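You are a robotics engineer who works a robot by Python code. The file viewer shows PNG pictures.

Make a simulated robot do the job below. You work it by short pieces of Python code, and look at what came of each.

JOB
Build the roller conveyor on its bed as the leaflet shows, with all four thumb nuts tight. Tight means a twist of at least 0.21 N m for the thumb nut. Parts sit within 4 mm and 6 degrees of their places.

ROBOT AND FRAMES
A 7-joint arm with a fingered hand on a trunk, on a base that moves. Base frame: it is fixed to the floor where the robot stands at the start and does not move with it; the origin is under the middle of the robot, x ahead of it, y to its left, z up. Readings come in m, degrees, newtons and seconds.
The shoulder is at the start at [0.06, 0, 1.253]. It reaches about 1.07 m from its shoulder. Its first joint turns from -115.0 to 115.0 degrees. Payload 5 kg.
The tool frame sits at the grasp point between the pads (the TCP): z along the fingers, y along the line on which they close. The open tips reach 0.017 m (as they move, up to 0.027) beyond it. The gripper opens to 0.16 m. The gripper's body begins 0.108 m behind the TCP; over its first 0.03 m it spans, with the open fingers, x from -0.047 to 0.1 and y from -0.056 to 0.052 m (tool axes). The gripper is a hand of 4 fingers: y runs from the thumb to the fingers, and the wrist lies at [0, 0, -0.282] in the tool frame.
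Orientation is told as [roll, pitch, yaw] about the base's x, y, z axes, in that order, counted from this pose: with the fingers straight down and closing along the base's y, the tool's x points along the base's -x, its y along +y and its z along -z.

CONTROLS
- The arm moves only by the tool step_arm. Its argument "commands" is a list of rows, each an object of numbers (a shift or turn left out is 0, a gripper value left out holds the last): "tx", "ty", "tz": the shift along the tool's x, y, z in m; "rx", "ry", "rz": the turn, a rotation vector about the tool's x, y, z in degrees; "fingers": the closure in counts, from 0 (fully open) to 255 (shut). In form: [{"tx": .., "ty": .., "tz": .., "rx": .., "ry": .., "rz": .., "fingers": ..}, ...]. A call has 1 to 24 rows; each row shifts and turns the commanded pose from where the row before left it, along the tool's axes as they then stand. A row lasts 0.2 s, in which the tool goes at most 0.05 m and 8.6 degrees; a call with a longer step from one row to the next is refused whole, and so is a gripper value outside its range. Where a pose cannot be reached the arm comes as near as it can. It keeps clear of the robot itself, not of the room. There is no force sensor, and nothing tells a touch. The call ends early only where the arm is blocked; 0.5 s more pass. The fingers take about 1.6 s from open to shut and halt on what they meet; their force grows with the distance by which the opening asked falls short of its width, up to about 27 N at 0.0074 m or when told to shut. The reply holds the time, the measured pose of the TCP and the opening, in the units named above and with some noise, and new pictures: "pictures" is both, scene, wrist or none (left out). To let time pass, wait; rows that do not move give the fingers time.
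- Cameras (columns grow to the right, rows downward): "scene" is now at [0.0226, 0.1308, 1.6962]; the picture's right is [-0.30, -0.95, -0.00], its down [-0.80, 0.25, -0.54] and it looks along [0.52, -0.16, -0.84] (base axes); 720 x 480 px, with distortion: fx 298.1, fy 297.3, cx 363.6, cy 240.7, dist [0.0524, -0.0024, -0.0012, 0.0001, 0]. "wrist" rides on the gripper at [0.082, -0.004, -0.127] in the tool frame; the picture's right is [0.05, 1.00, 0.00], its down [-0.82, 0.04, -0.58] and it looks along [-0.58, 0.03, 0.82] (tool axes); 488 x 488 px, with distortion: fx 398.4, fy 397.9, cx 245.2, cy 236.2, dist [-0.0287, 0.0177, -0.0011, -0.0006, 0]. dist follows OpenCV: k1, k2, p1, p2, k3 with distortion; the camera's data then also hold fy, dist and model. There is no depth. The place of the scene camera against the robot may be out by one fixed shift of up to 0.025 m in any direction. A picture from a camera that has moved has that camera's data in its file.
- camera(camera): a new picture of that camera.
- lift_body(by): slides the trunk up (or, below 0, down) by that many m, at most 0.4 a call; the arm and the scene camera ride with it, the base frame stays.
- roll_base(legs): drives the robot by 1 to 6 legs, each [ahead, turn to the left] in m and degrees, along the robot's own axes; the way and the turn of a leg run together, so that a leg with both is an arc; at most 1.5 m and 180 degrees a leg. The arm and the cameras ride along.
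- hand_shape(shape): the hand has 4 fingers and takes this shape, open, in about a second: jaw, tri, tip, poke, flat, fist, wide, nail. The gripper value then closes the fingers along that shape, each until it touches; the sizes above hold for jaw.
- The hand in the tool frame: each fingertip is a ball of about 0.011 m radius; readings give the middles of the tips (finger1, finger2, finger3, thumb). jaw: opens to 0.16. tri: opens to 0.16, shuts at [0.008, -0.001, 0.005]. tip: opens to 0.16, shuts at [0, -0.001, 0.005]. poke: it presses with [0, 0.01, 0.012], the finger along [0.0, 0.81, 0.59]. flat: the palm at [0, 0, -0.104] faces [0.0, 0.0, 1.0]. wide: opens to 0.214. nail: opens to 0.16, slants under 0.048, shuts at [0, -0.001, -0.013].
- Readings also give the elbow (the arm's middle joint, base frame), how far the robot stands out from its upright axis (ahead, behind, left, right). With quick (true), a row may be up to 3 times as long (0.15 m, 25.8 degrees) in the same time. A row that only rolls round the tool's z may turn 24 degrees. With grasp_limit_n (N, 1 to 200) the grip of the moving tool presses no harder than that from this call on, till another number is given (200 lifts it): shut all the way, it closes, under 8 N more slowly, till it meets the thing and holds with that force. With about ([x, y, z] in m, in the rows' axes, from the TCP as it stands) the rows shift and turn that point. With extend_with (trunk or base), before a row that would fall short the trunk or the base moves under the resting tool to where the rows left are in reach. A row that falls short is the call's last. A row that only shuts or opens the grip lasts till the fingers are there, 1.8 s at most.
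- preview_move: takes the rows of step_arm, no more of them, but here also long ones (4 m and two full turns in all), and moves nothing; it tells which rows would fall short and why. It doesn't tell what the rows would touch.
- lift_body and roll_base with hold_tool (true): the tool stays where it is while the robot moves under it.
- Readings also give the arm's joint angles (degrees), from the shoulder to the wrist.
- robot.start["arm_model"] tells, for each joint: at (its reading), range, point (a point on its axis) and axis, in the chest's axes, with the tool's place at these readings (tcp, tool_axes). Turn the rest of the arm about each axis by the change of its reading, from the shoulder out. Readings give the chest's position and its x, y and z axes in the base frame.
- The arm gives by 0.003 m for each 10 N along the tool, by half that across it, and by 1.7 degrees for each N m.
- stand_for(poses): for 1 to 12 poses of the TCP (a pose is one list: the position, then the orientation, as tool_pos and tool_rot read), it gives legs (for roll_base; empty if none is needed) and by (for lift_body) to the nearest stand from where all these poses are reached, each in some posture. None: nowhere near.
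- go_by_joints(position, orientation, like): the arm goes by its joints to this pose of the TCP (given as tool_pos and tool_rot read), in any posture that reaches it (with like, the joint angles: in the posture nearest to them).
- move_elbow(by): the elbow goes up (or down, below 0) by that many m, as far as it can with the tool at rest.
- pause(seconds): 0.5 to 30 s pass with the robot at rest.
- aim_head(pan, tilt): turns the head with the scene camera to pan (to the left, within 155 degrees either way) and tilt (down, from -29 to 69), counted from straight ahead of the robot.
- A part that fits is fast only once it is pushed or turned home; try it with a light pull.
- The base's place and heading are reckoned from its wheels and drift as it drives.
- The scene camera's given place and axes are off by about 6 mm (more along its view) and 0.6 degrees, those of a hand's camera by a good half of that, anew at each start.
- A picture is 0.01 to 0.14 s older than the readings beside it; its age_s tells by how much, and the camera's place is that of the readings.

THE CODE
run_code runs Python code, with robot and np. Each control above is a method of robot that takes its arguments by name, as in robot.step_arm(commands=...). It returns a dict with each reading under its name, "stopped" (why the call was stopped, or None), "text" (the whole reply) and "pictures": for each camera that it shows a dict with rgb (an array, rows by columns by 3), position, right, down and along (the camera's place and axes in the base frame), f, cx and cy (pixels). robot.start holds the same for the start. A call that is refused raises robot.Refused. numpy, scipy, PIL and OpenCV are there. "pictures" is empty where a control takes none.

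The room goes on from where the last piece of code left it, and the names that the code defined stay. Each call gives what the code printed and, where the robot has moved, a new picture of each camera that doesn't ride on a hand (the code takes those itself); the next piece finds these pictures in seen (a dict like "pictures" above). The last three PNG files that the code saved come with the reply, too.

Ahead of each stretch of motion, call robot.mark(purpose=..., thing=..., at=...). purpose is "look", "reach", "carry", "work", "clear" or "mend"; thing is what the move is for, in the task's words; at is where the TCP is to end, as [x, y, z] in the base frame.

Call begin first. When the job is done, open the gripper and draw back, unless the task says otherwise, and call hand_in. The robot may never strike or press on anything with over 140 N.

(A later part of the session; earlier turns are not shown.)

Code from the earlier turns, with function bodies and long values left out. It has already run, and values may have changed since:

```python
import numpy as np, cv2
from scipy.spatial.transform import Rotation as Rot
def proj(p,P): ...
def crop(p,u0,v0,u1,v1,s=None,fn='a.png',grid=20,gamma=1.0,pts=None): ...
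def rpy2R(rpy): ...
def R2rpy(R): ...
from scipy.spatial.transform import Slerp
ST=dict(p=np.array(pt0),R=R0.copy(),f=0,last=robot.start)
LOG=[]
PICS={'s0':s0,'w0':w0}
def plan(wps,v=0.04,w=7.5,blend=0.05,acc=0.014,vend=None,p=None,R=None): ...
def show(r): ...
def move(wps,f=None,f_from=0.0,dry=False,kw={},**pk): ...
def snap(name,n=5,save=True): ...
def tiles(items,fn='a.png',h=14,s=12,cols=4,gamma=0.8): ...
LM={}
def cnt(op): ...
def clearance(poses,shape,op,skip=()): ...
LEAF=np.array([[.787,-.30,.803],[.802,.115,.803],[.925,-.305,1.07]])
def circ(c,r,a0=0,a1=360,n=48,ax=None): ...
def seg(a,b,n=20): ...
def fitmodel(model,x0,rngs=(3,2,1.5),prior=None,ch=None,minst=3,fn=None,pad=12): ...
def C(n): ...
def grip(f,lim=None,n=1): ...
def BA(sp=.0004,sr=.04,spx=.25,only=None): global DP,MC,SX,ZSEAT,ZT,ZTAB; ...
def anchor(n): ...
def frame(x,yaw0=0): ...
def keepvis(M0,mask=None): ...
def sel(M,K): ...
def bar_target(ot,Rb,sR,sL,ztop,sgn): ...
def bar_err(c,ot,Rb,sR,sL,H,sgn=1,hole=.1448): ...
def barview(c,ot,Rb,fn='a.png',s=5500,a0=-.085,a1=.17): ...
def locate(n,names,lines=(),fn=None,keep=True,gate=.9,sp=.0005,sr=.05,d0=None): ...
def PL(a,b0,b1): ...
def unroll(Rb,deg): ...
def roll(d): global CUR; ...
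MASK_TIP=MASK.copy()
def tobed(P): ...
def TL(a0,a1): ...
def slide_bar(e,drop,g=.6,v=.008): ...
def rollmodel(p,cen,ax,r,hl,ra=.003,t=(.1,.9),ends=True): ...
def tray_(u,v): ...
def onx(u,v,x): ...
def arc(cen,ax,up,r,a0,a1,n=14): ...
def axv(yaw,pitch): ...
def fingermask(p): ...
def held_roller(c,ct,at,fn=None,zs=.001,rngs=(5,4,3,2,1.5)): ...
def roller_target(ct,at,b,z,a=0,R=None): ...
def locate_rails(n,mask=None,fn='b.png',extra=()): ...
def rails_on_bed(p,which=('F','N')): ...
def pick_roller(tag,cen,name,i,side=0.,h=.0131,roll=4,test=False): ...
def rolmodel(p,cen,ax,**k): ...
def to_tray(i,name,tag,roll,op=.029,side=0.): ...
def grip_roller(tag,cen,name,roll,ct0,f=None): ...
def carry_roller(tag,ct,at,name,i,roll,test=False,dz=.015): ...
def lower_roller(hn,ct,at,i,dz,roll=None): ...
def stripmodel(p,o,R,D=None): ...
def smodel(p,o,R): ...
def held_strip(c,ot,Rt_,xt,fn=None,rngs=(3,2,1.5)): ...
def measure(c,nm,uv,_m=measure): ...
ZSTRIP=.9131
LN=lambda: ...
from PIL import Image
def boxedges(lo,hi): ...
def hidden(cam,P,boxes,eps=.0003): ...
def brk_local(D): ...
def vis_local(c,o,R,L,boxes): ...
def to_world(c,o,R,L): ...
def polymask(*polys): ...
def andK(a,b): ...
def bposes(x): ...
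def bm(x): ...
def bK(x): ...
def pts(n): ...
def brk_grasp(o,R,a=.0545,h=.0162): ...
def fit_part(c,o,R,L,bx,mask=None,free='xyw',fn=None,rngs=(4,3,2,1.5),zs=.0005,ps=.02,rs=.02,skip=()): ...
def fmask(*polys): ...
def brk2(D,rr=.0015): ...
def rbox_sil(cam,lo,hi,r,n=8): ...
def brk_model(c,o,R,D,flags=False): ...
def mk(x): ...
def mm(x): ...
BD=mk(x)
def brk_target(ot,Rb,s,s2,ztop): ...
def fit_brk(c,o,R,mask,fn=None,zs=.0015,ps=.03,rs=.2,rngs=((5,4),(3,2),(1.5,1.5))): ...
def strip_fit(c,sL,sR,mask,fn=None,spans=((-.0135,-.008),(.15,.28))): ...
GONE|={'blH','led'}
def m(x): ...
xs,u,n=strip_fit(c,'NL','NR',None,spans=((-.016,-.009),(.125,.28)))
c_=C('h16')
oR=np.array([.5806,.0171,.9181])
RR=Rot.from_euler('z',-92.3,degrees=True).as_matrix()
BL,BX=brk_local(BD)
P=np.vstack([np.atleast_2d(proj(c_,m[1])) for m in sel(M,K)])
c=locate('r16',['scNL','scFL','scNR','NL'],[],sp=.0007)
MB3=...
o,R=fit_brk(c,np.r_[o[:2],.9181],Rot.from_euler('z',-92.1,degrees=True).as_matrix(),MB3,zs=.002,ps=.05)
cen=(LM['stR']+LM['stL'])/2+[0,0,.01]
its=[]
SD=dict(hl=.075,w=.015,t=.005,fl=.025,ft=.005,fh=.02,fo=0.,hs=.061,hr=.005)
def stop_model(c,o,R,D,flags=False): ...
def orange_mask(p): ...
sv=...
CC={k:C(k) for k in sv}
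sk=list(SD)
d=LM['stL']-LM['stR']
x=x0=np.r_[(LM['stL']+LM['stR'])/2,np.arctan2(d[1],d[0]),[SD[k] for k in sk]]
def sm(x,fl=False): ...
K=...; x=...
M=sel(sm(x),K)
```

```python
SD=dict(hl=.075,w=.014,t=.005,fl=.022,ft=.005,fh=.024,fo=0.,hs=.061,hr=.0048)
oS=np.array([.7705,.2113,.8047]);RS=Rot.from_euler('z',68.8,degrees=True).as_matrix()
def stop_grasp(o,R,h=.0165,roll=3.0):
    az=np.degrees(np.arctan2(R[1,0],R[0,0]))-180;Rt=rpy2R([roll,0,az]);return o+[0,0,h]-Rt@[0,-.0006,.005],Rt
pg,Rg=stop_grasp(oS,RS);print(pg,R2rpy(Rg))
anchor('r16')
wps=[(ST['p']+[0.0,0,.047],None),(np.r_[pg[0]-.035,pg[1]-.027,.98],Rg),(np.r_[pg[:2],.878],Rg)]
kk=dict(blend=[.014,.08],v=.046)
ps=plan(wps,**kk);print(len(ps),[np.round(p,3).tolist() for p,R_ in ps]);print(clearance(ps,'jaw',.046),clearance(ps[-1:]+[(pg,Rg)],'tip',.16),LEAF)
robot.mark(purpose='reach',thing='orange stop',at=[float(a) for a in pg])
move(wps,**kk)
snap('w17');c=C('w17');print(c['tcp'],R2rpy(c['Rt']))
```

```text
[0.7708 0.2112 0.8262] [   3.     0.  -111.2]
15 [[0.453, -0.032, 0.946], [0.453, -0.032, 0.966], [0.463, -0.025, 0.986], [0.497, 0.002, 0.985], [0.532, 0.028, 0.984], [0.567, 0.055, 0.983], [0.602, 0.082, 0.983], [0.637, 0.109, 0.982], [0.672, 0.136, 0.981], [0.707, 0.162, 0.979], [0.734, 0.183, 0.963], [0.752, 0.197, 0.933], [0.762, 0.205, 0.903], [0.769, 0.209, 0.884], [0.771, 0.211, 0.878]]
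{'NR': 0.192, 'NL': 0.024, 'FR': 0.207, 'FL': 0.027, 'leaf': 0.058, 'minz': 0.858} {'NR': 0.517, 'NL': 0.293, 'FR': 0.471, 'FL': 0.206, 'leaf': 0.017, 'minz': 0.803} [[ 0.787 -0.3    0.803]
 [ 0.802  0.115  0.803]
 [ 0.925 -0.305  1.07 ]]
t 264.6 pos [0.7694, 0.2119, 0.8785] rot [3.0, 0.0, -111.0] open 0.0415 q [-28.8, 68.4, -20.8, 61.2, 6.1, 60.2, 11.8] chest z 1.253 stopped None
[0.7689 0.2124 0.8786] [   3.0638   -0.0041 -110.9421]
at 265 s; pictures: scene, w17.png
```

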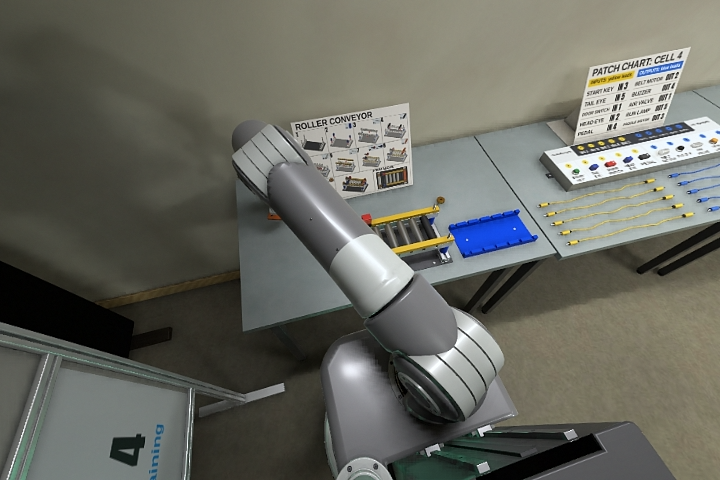

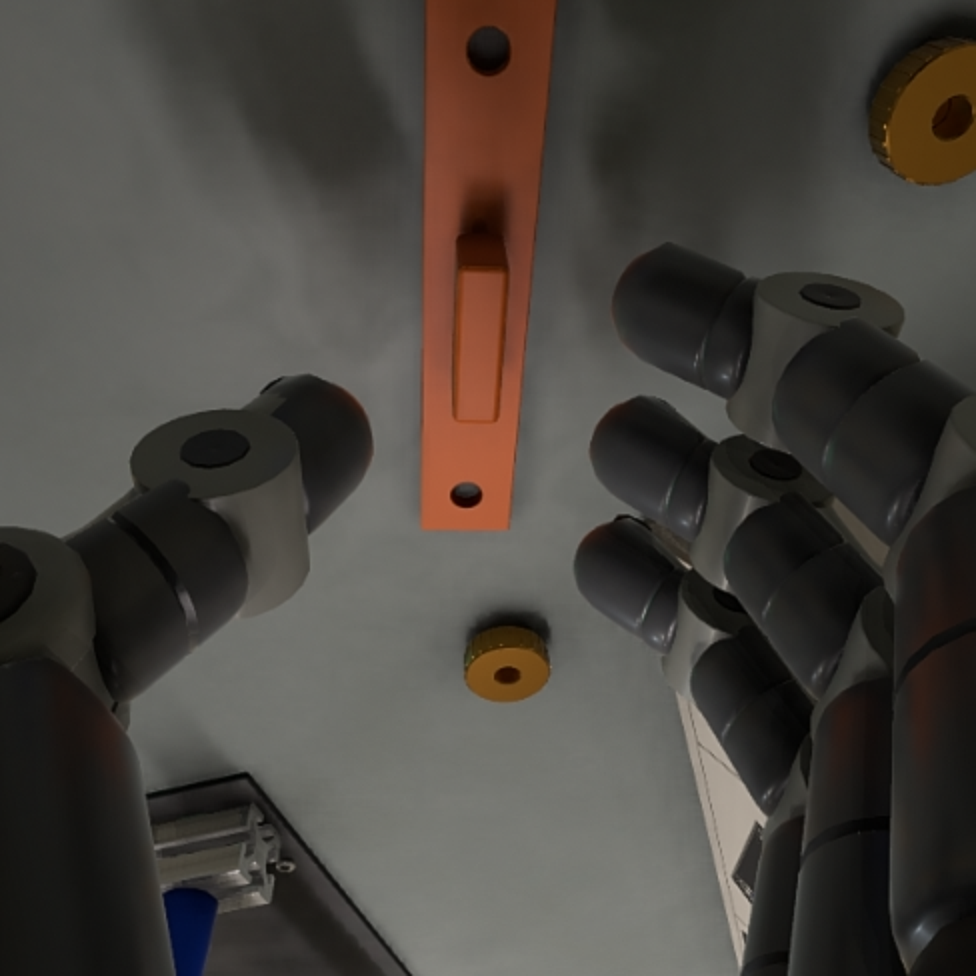

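```python
c=locate('w17',['nutC','stR','stL','nutB','scFL'],[],sp=.0007,fn='c.png')
dk=['hl','w','fl','ft','fh','fo','hs','hr']
def mkS(x):D=dict(SD);D.update(zip(dk,x[4:]));return D
x=x0=np.r_[oS,np.radians(68.8),[SD[k] for k in dk]]
fS=lambda x,fl=False:stop_model(c,x[:3],Rot.from_euler('z',x[3]).as_matrix(),mkS(x),fl)
for rg in((5,4),(3,2),(1.5,1.5)):
    K=andK(fS(x,True),keepvis(fS(x)))
    x,rms=fitmodel(lambda x:sel(fS(x),K),x,rngs=rg,prior=lambda x:np.r_[(x[4:]-x0[4:])/.002,(x[10]-.061)/.0002,(x[2]-.8047)/.001],fn='a.png')
print(rms,x[:3].round(4),np.degrees(x[3]).round(2),{k:round(v*1e3,1) for k,v in zip(dk,x[4:].tolist())})
```

```text
w17 tcp [0.769  0.2129 0.8788] [   3.05   -0.03 -110.94] d [0.06 0.41 0.2 ] [-0.02  0.03  0.  ] {'nutC': [-0.2, -0.1], 'stR': [-0.2, 0.1], 'stL': [0.3, -1.4], 'nutB': [-0.6, 0.1], 'scFL': [1.5, 1.3]} []
0.09231987270150942 [0.77   0.2105 0.8055] 68.73 {'hl': 74.9, 'w': 13.7, 'fl': 20.4, 'ft': 6.0, 'fh': 24.8, 'fo': -0.1, 'hs': 61.0, 'hr': 5.0}
at 265 s; pictures: c.png, a.png
```

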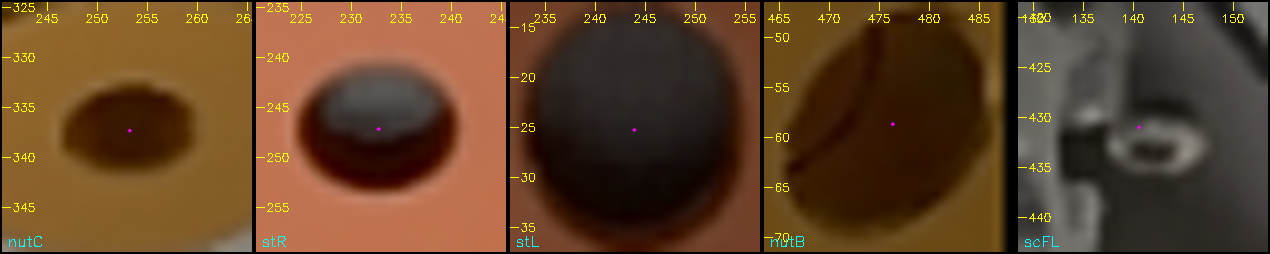

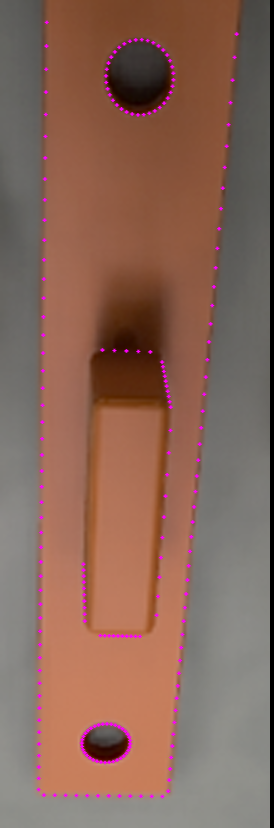

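```python
SD=mkS(x);SD['fo']=0.;oS=x[:3].copy();RS=Rot.from_euler('z',x[3]).as_matrix()
anchor('w17');pg,Rg=stop_grasp(oS,RS,h=.0165);print(pg,R2rpy(Rg),ST['p'])
r=robot.hand_shape(shape='tip');ST['last']=r;LOG.append(r['text']);show(r);print(r['fingertips']);MASK=MASK_TIP
move([(np.r_[pg[:2],ST['p'][2]-.02],Rg),(pg,Rg)],v=.012,acc=.004,vend=.003,f=cnt(.028),blend=.01)
print(ST['last']['fingertips'])
snap('k17');c=C('k17');print(c['tcp'],R2rpy(c['Rt']))
```

```text
[0.7703 0.2104 0.827 ] [   3.        0.     -111.2722] [0.769  0.2129 0.8788]
t 265.5 pos [0.7693, 0.2118, 0.8788] rot [3.0, -0.1, -110.9] open 0.1591 q [-28.8, 68.3, -20.8, 61.4, 6.2, 60.0, 11.8] chest z 1.253 stopped None
[[0.0297, 0.1142, -0.0058], [0.0008, 0.0892, 0.0068], [-0.0307, 0.1202, -0.011], [-0.0002, -0.0892, 0.0065]]
t 267.6 pos [0.7712, 0.2092, 0.8264] rot [3.1, 0.0, -111.4] open 0.0456 q [-27.6, 74.1, -19.9, 57.6, 7.4, 57.5, 13.3] chest z 1.253 stopped None
[[0.0291, 0.1217, -0.0117], [0.0007, 0.0266, 0.0058], [-0.03, 0.1206, -0.011], [0.0002, -0.0423, 0.0032]]
[0.7711 0.2096 0.8265] [   3.0347   -0.0082 -111.4887]
at 268 s; pictures: scene, k17.png
```

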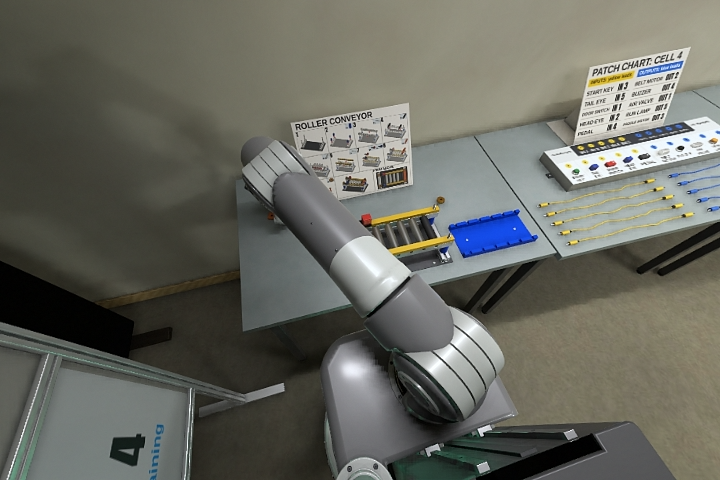

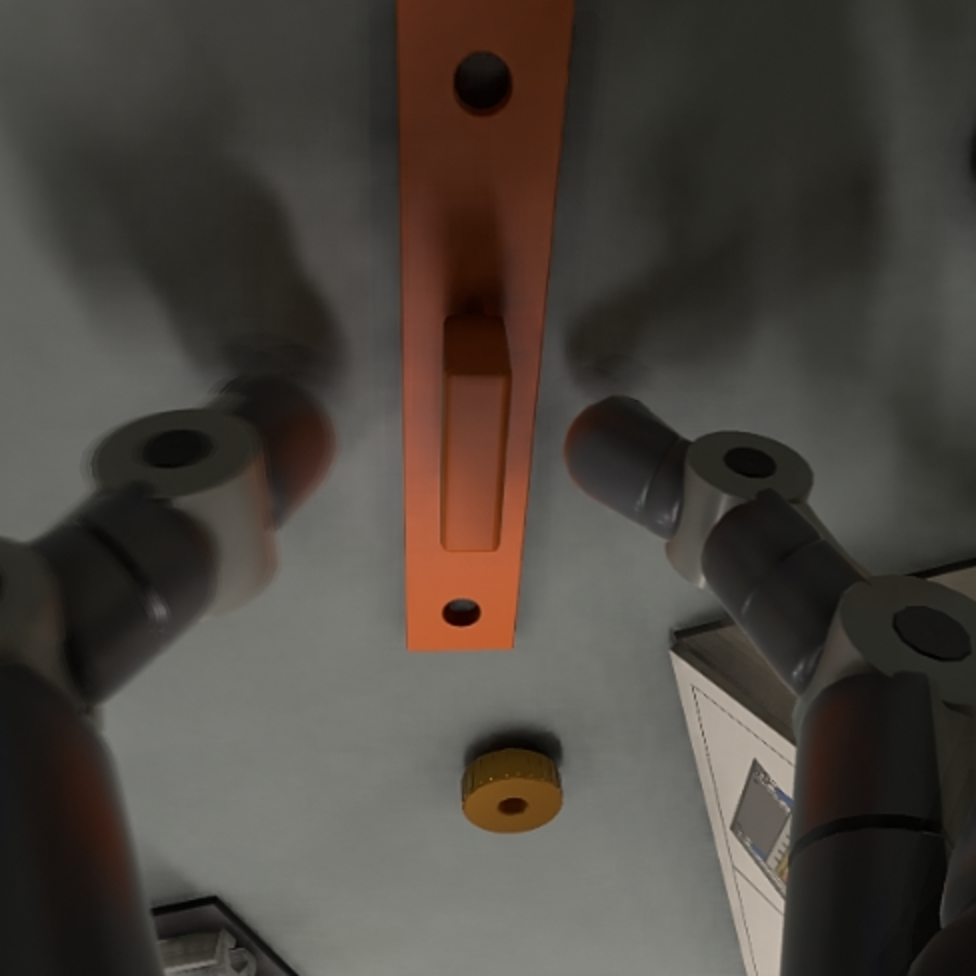

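```python
r=robot.step_arm(commands=[dict(tx=0)]*2);ST['last']=r;print(r['fingertips'])
grip(255,lim=12,n=2)
snap('g17');c=C('g17');print(c['tcp'],R2rpy(c['Rt']))
```

```text
[[0.0302, 0.1205, -0.0103], [-0.0002, 0.0232, 0.0059], [-0.0299, 0.1252, -0.0146], [0.0, -0.026, 0.004]]
t 270.7 pos [0.7711, 0.2093, 0.8264] rot [3.0, 0.1, -111.4] open 0.0086 q [-27.6, 74.1, -19.9, 57.6, 7.4, 57.5, 13.3] chest z 1.253 stopped None
[[0.0305, 0.1101, -0.0028], [0.0004, 0.0124, 0.0065], [-0.0308, 0.1089, -0.0023], [-0.0003, -0.0181, 0.004]]
[0.771  0.2096 0.8265] [   3.0084    0.0059 -111.4915]
at 271 s; pictures: scene, g17.png
```

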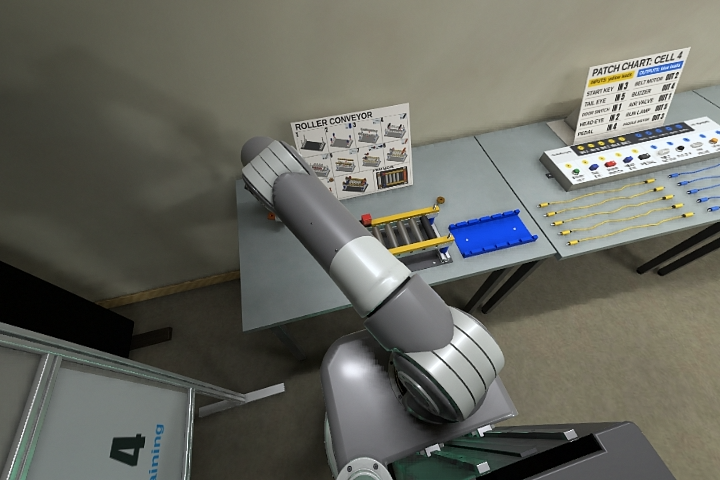

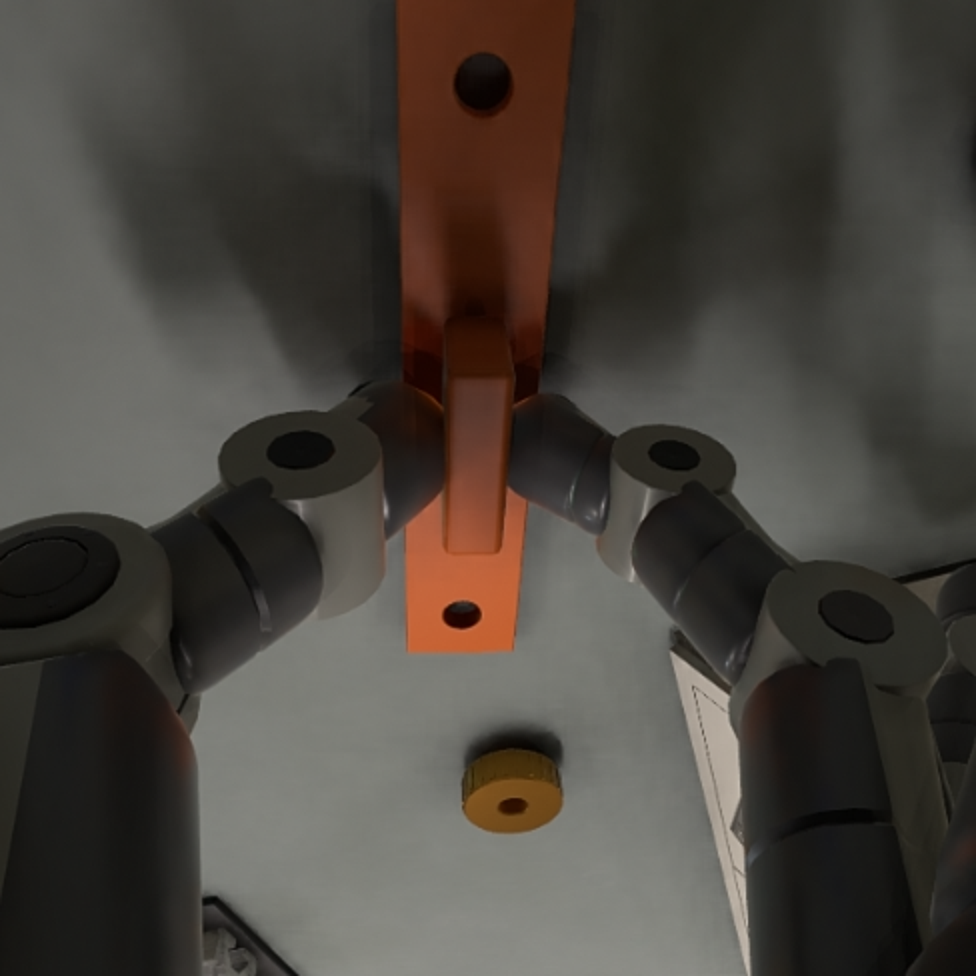

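```python
GONE|={'stR','stL'}
MS=fmask([(0,380),(380,372),(420,385),(447,408),(447,480),(410,525),(400,976),(0,976)],[(508,405),(545,385),(976,385),(976,976),(600,976),(590,540),(540,515),(505,485)])
def fit_stop(c,o,R,mask,fn=None,zs=.002,ps=.05,rs=.1,rngs=((5,4),(3,2),(1.5,1.5))):
    x=x0=np.r_[o,Rot.from_matrix(R).as_euler('ZYX')]
    for i,rg in enumerate(rngs):
        K=andK(stop_model(c,*frame(x),SD,True),keepvis(stop_model(c,*frame(x),SD),mask))
        x,rms=fitmodel(lambda x:sel(stop_model(c,*frame(x),SD),K),x,rngs=rg,prior=lambda x:[(x[2]-x0[2])/zs,(x[4]-x0[4])/ps,(x[5]-x0[5])/rs],fn=fn if i==len(rngs)-1 else None)
    o,R=frame(x);print('part',o.round(4),'ypr',np.degrees(x[3:]).round(2),'rms',round(rms,2),'in tool',((o-c['tcp'])@c['Rt']*1e3).round(2));return o,R
o,R=fit_stop(C('k17'),oS,RS,None)
o,R=fit_stop(c,o,R,MS,fn='a.png')
ot=c['Rt'].T@(o-c['tcp']);Rb=c['Rt'].T@R
anchor('g17')
ph,Rh=bar_target(ot,Rb,'FR','NR',ZT+.005+.010,1);print(ph,R2rpy(Rh))
p0=ST['p'].copy();Rm=Slerp([0,1],Rot.from_matrix([ST['R'],Rh]))(.12).as_matrix()
wps=[(p0+[0,0,.03],None),(p0+[-.06,-.03,.175],Rm),(np.r_[ph[0]+.008,ph[1]+.02,1.003],Rh),(ph,Rh)]
kk=dict(blend=[.02,.07,.025],v=.042,acc=.010,vend=.004)
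ps=plan(wps,**kk);print(len(ps),[np.round(p,3).tolist() for p,R_ in ps]);print(clearance(ps,'tip',.012))
robot.mark(purpose='carry',thing='orange stop',at=[float(a) for a in bar_target(ot,Rb,'FR','NR',ZSTRIP+.005,1)[0]])
move(wps,dry=True,**kk)
```

```text
part [0.7696 0.2099 0.8046] ypr [68.63  0.18  0.01] rms 0.21 in tool [-0.22 -2.62 21.76]
part [0.7697 0.2099 0.8054] ypr [68.66  0.05  0.9 ] rms 0.2 in tool [-0.23 -2.44 20.94]
[ 0.5086 -0.2718  0.9737] [  3.9107   0.0619 177.7298]
24 [[0.771, 0.21, 0.832], [0.771, 0.209, 0.847], [0.765, 0.207, 0.871], [0.752, 0.2, 0.903], [0.736, 0.192, 0.941], [0.72, 0.179, 0.972], [0.704, 0.157, 0.992], [0.687, 0.126, 1.001], [0.67, 0.088, 1.002], [0.653, 0.05, 1.002], [0.636, 0.012, 1.002], [0.618, -0.026, 1.002], [0.601, -0.064, 1.002], [0.584, -0.102, 1.002], [0.569, -0.136, 1.003], [0.555, -0.167, 1.003], [0.542, -0.195, 1.003], [0.532, -0.218, 1.003], [0.523, -0.238, 1.003], [0.516, -0.253, 0.998], [0.513, -0.262, 0.989], [0.51, -0.267, 0.981], [0.509, -0.271, 0.976], [0.509, -0.272, 0.974]]
{'NR': 0.054, 'NL': 0.147, 'FR': 0.053, 'FL': 0.055, 'leaf': 0.001, 'minz': 0.813}
24 every row is in reach
fingertips at the last pose, as now bent (base frame): [[0.537, -0.383, 0.983], [0.511, -0.285, 0.967], [0.477, -0.38, 0.981], [0.512, -0.255, 0.967]]
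at 271 s; pictures: scene, a.png
```

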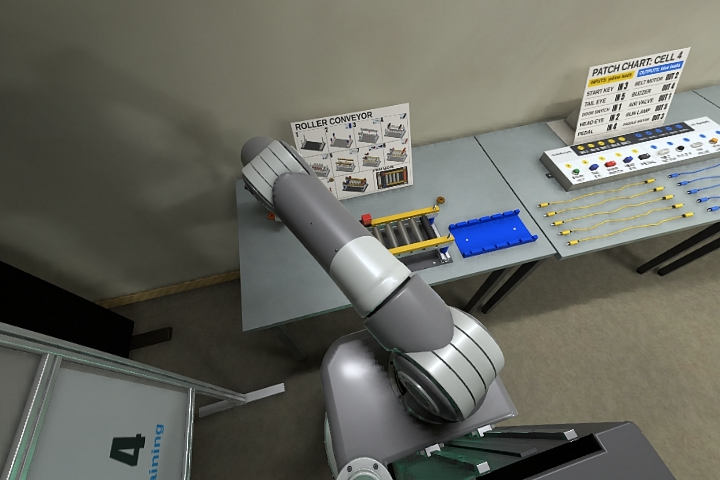

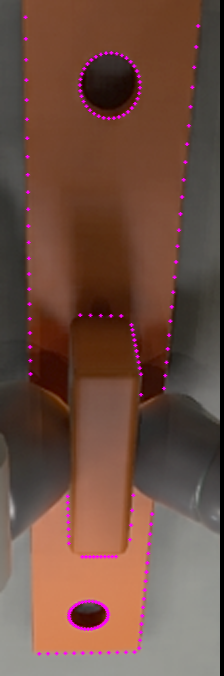

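```python
wps=[(p0+[0,0.002,.03],None),(p0+[-.085,.012,.175],None),(np.r_[ph[0]+.008,ph[1]+.02,1.003],Rh),(ph,Rh)]
kk=dict(blend=[.02,.06,.025],v=.044,acc=.010,vend=.004)
ps=plan(wps,**kk);print(len(ps),[clearance([q],'tip',.012)['leaf'] for q in ps]);cl=clearance(ps,'tip',.012);print(cl)
assert cl['leaf']>=.015
move(wps,**kk)
snap('h17');c=C('h17');print(c['tcp'],R2rpy(c['Rt']),ST['last']['fingertips'])
print({k:proj(c,LM[k]).round(1).tolist() for k in('FL','FR','NR','NL','scFR','scNR','nutD','tr1','tr2')})
```

```text
25 [0.021, 0.02, 0.018, 0.017, 0.042, 0.073, 0.097, 0.101, 0.113, 0.129, 0.146, 0.164, 0.183, 0.203, 0.223, 0.241, 0.258, 0.274, 0.288, 0.294, 0.294, 0.293, 0.291, 0.29, 0.289]
{'NR': 0.054, 'NL': 0.13, 'FR': 0.053, 'FL': 0.046, 'leaf': 0.017, 'minz': 0.813}
t 276.7 pos [0.5108, -0.2739, 0.9731] rot [3.8, 0.1, 178.2] open 0.0082 q [-3.1, 40.7, -41.3, 113.0, 25.9, 44.5, 19.3] chest z 1.254 stopped None
[ 0.5107 -0.2724  0.9732] [  3.8907   0.0854 178.2031] [[0.0302, 0.1011, 0.0028], [0.0004, 0.0124, 0.0065], [-0.0294, 0.0953, 0.0045], [-0.0003, -0.0181, 0.004]]
{'FL': [-1298.6, -151.9], 'FR': [238.6, 41.8], 'NR': [227.5, 290.3], 'NL': [-414.8, 294.1], 'scFR': [169.7, -40.5], 'scNR': [179.5, 200.9], 'nutD': [424.2, -235.0], 'tr1': [367.0, 138.8], 'tr2': [579.2, 146.0]}
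at 277 s; pictures: scene, h17.png
```

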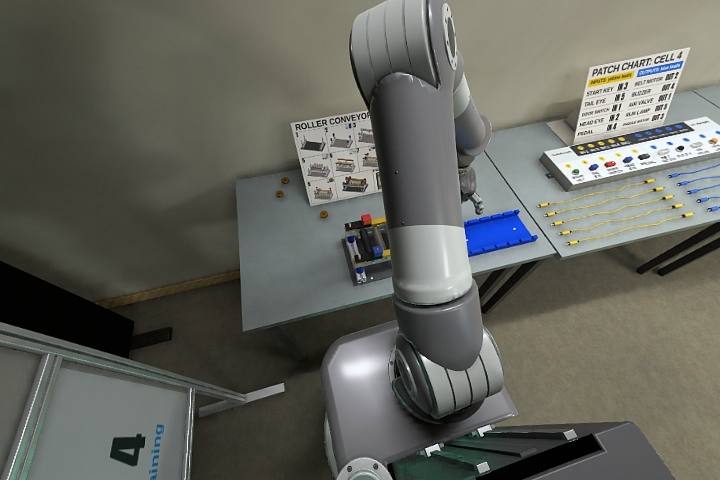

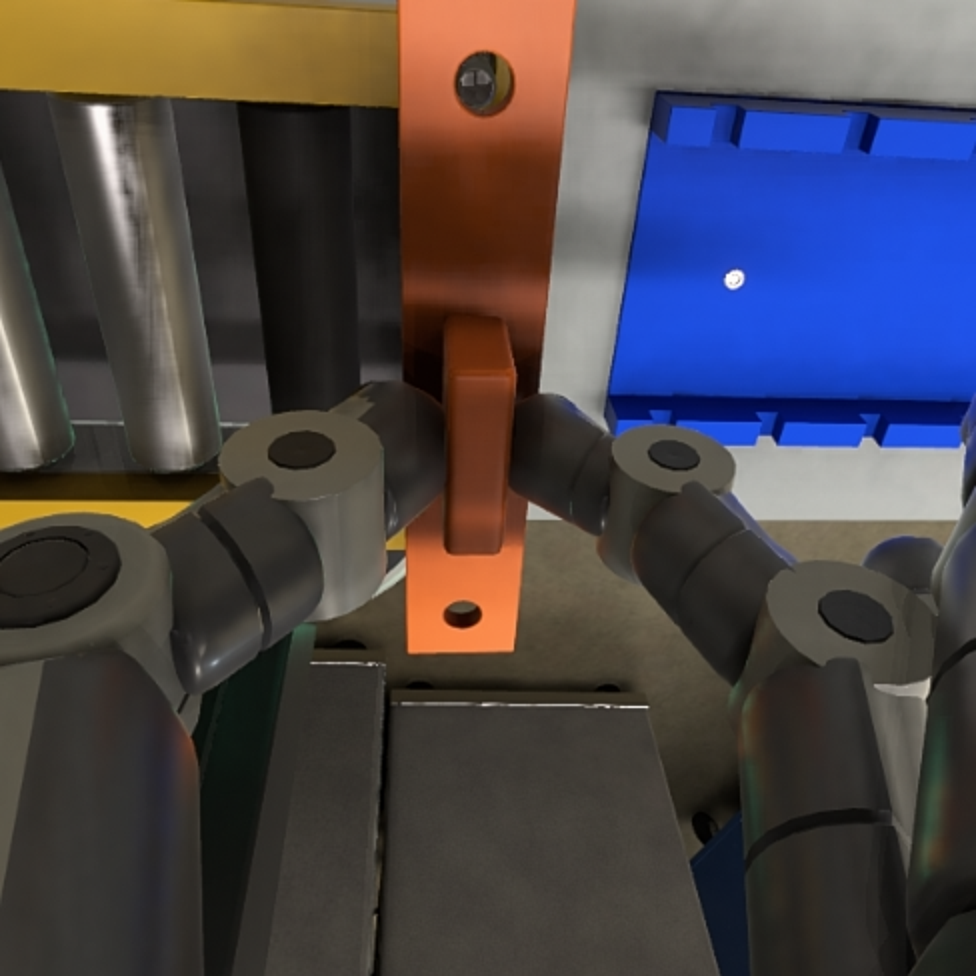

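```python
def SL(s_l,s_r,side,a0,a1,off):
    u=LM[s_r]-LM[s_l];u[2]=0;u/=np.linalg.norm(u);n=np.cross([0,0,1.],u);P=lambda a:np.r_[LM[s_l][:2],ZSTRIP]+u*a+n*(off[0]+(off[1]-off[0])*a/.29+side*.009)
    return (P(a0),P(a1))
def held_stop(nm,lms,lines,fn='a.png'):
    global ot,Rb
    c=locate(nm,lms,lines,sp=.0007,fn='c.png')
    o,R=fit_stop(c,c['tcp']+c['Rt']@ot,c['Rt']@Rb,MS,fn=fn,zs=.001,rngs=((3,2),(1.5,1.5)))
    ot=c['Rt'].T@(o-c['tcp']);Rb=c['Rt'].T@R
    return c,bar_err(c,ot,Rb,'FR','NR',.005,1,hole=.061)
c,e=held_stop('h17',['tr1','FR'],[TL(-.04,.04),SL('FL','FR',-1,.21,.265,(.00055,0))])
tiles([(c,241,41,'FR',proj(c,circ(LM['FR'],.003,n=24)[0])),(c,230,300,'NR',proj(c,circ(LM['NR'],.003,n=24)[0]))],fn='b.png',h=24,s=10,gamma=.6)
```

```text
h17 tcp [ 0.511  -0.2723  0.973 ] [  3.86   0.08 178.21] d [ 0.26  0.09 -0.24] [0.03 0.   0.01] {'tr1': [0.5, 0.0], 'FR': [2.3, -1.2]} [0.16, -0.02]
part [ 0.5111 -0.2715  0.9522] ypr [-1.6  -0.07  0.21] rms 0.21 in tool [ 0.01 -2.22 20.72]
FR stud minus hole (bottom) mm [-2.67  0.12 -9.74]
NR stud minus hole (bottom) mm [-2.67  1.23 -9.51]
at 277 s; pictures: c.png, a.png, b.png
```

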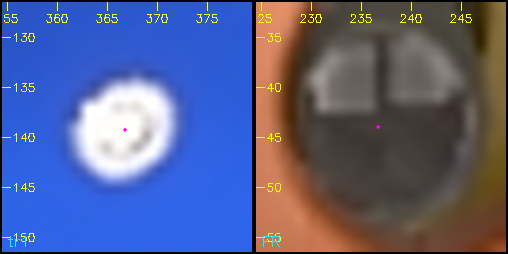

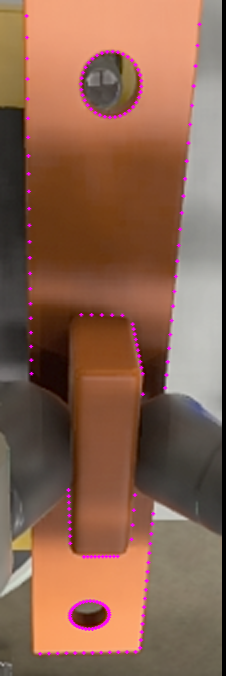

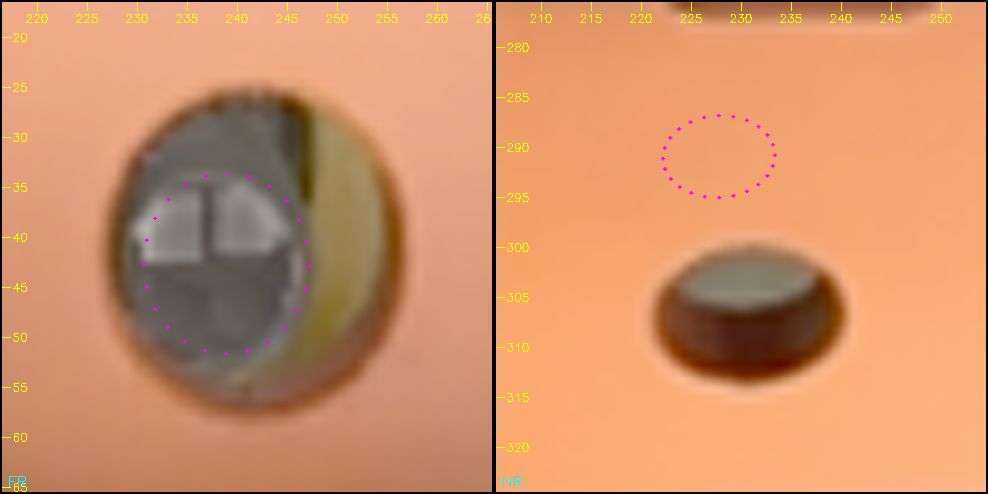

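```python
anchor('h17')
ph,Rh=bar_target(ot,Rb,'FR','NR',ZT+.005+.0022,1);ph=ph+[0,.0003,0];print(ph,R2rpy(Rh),ST['p'])
move([(ph,Rh)],v=.02,w=4,acc=.006,vend=.002)
snap('i17');c,e=held_stop('i17',['tr1'],[TL(-.04,.04),SL('FL','FR',-1,.21,.265,(.00055,0))])
tiles([(c,241,41,'FR',proj(c,circ(LM['FR'],.003,n=24)[0])),(c,230,300,'NR',proj(c,circ(LM['NR'],.003,n=24)[0]))],fn='b.png',h=24,s=12,gamma=.6)
```

```text
[ 0.5084 -0.2712  0.9656] [  4.064    0.0129 177.6942] [ 0.511  -0.2723  0.973 ]
t 277.6 pos [0.5082, -0.2721, 0.9661] rot [3.9, 0.2, 177.7] open 0.0082 q [-2.8, 41.2, -40.8, 113.4, 27.0, 43.5, 19.3] chest z 1.254 stopped None
i17 tcp [ 0.5084 -0.2713  0.9662] [  3.89   0.11 177.73] d [-0.06  0.21  0.07] [ 0.   -0.    0.02] {'tr1': [0.5, -0.0]} [0.07, 0.01]
part [ 0.5085 -0.2705  0.9454] ypr [-2.07 -0.07  0.18] rms 0.19 in tool [ 0.02 -2.22 20.73]
FR stud minus hole (bottom) mm [-0.07 -0.38 -2.95]
NR stud minus hole (bottom) mm [-0.1  -0.28 -2.72]
at 278 s; pictures: scene, c.png, a.png, b.png
```

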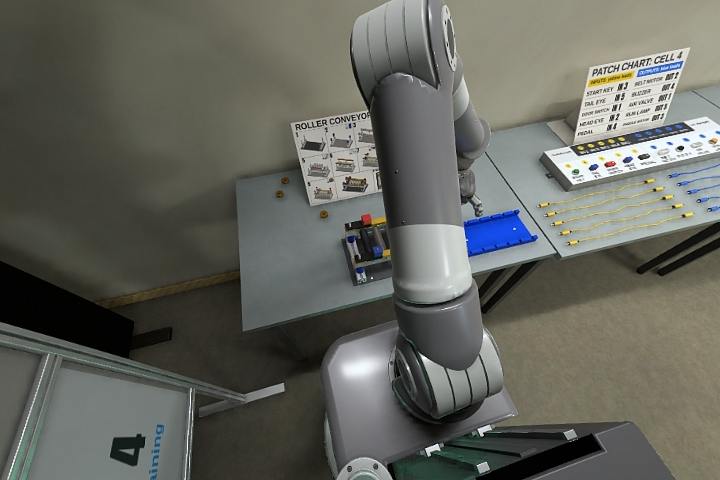

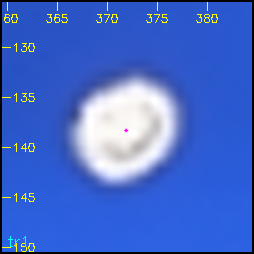

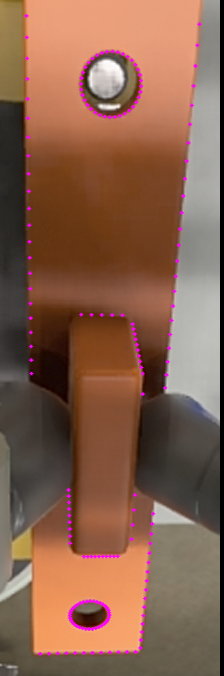

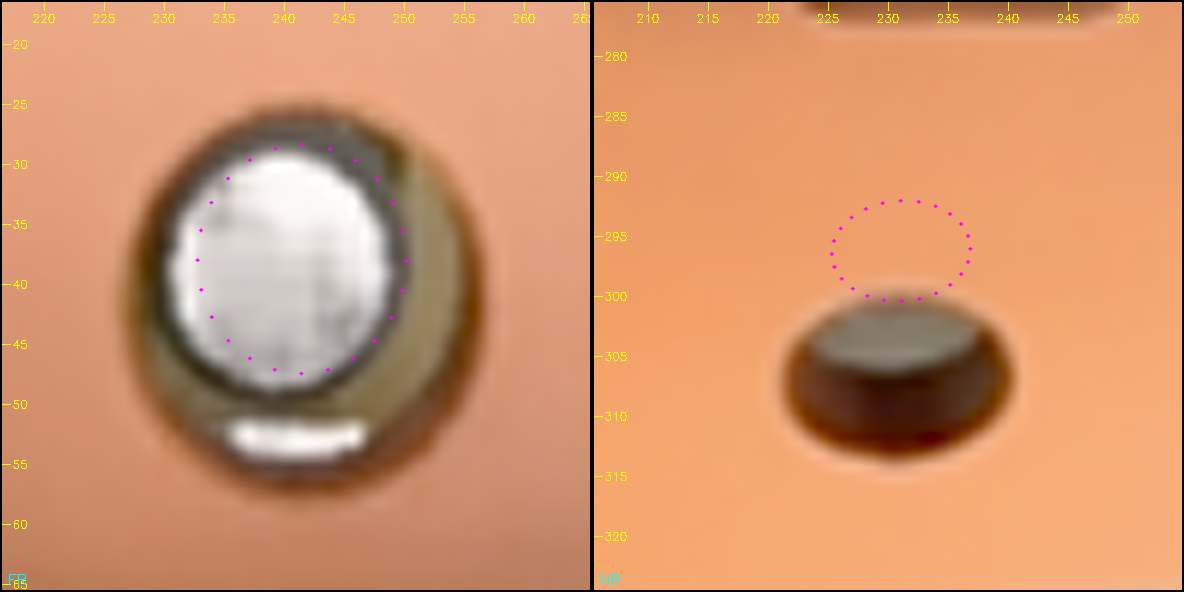

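```python
move([(ST['p']+[-.0002,.0002,-.0268],None)],v=.007,acc=.003,vend=.002)
snap('j17');c,e=held_stop('j17',['tr1','FR','NR'],[TL(-.04,.04)])
```

```text
t 279.3 pos [0.5074, -0.2714, 0.9403] rot [3.9, 0.3, 177.7] open 0.0082 q [-0.9, 43.6, -38.2, 113.4, 30.3, 40.3, 18.5] chest z 1.2541 stopped None
j17 tcp [ 0.5085 -0.2707  0.9393] [  3.8    0.16 177.68] d [ 0.55 -0.7  -1.59] [0.11 0.02 0.  ] {'tr1': [0.5, 0.7], 'FR': [0.1, -0.1], 'NR': [0.4, -0.0]} [0.21]
part [ 0.5087 -0.27    0.9188] ypr [-2.07  0.06 -0.06] rms 0.29 in tool [ 0.12 -2.09 20.41]
FR stud minus hole (bottom) mm [-0.29 -0.85 23.75]
NR stud minus hole (bottom) mm [-0.32 -0.75 23.71]
at 279 s; pictures: scene, j17.png, c.png, a.png
```

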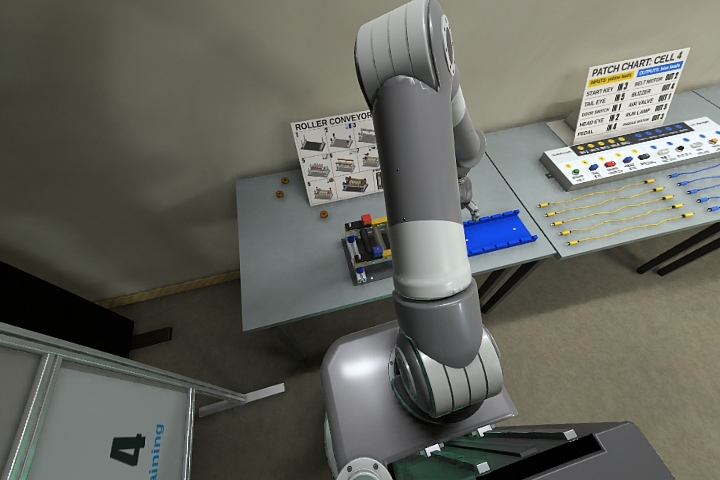

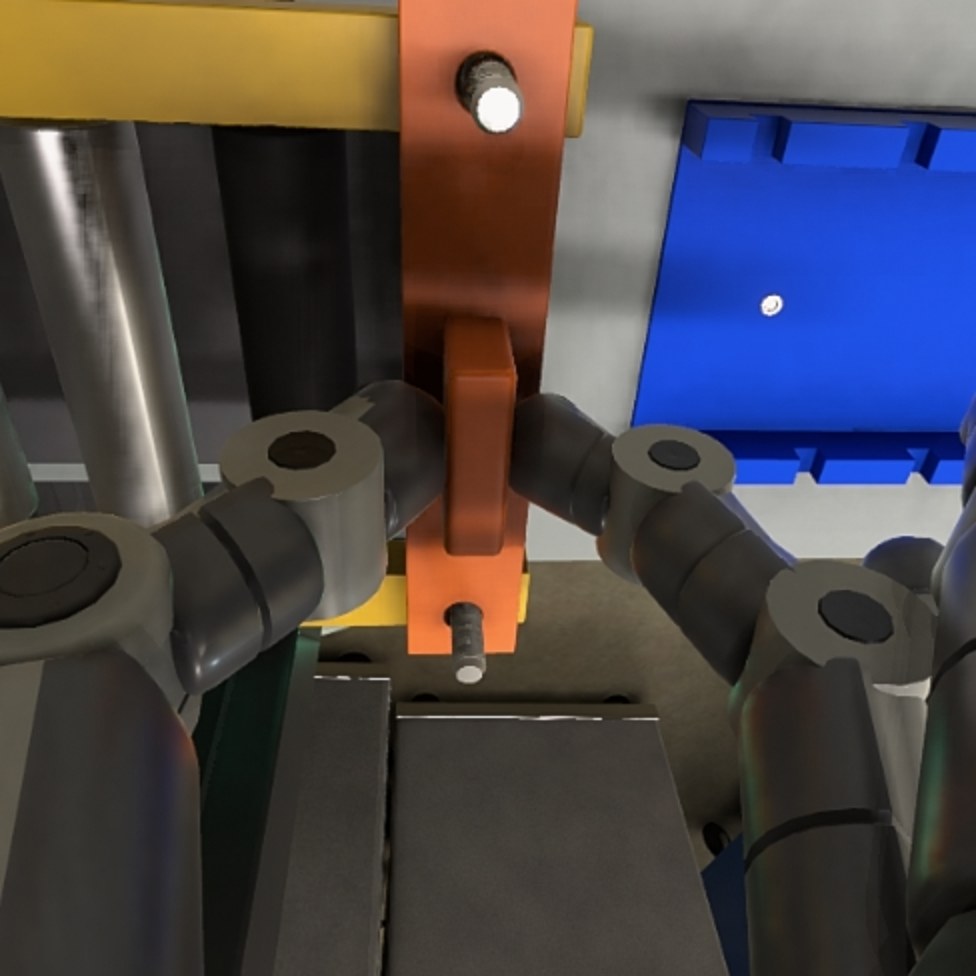

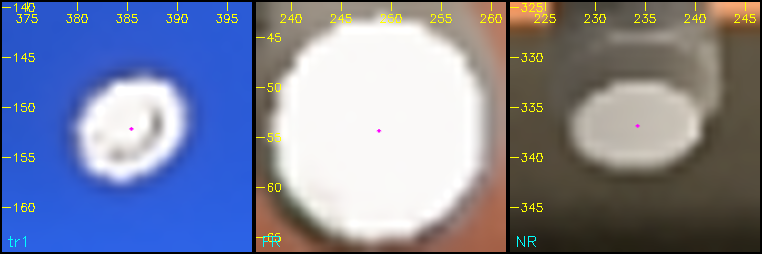

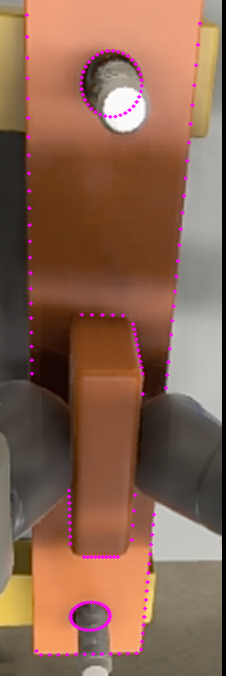

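```python
robot.mark(purpose='clear',thing='orange stop',at=[.508,-.271,.985])
grip(cnt(.044))
snap('r17');c=locate('r17',['tr1','FR','NR'],[TL(-.04,.04)],sp=.0007)
o,R=fit_stop(c,c['tcp']+c['Rt']@ot,c['Rt']@Rb,None,zs=.002,rngs=((3,2),(1.5,1.5)))
tiles([(PICS['k17'],256,392,'k17',[(0,0)]),(PICS['g15'],297,438,'g15',[(0,0)]),(PICS['w17'],460,55,'w17',[(0,0)]),(PICS['g1'],383,222,'g1',[(0,0)]),(PICS['k13'],429,410,'k13',[(0,0)]),(PICS['j2'],294,448,'j2',[(0,0)])],fn='a.png',h=40,s=7,cols=3,gamma=.6)
```

```text
t 281.0 pos [0.5076, -0.2716, 0.9382] rot [3.7, 0.1, 177.7] open 0.0439 q [-0.8, 43.8, -38.1, 113.4, 30.4, 40.3, 18.4] chest z 1.254 stopped None
[[0.0296, 0.1204, -0.0111], [-0.001, 0.0326, 0.006], [-0.0299, 0.1247, -0.0145], [0.0004, -0.034, 0.0038]]
r17 tcp [ 0.508  -0.2713  0.9379] [  3.77   0.05 177.71] d [ 0.32 -0.65 -1.  ] [ 0.05  0.01 -0.  ] {'tr1': [0.5, 0.6], 'FR': [0.1, -0.1], 'NR': [0.2, -0.0]} [0.15]
part [ 0.5087 -0.27    0.9189] ypr [-2.1   0.07 -0.23] rms 0.41 in tool [ 0.62 -2.56 18.8 ]
at 281 s; pictures: scene, r17.png, a.png
```

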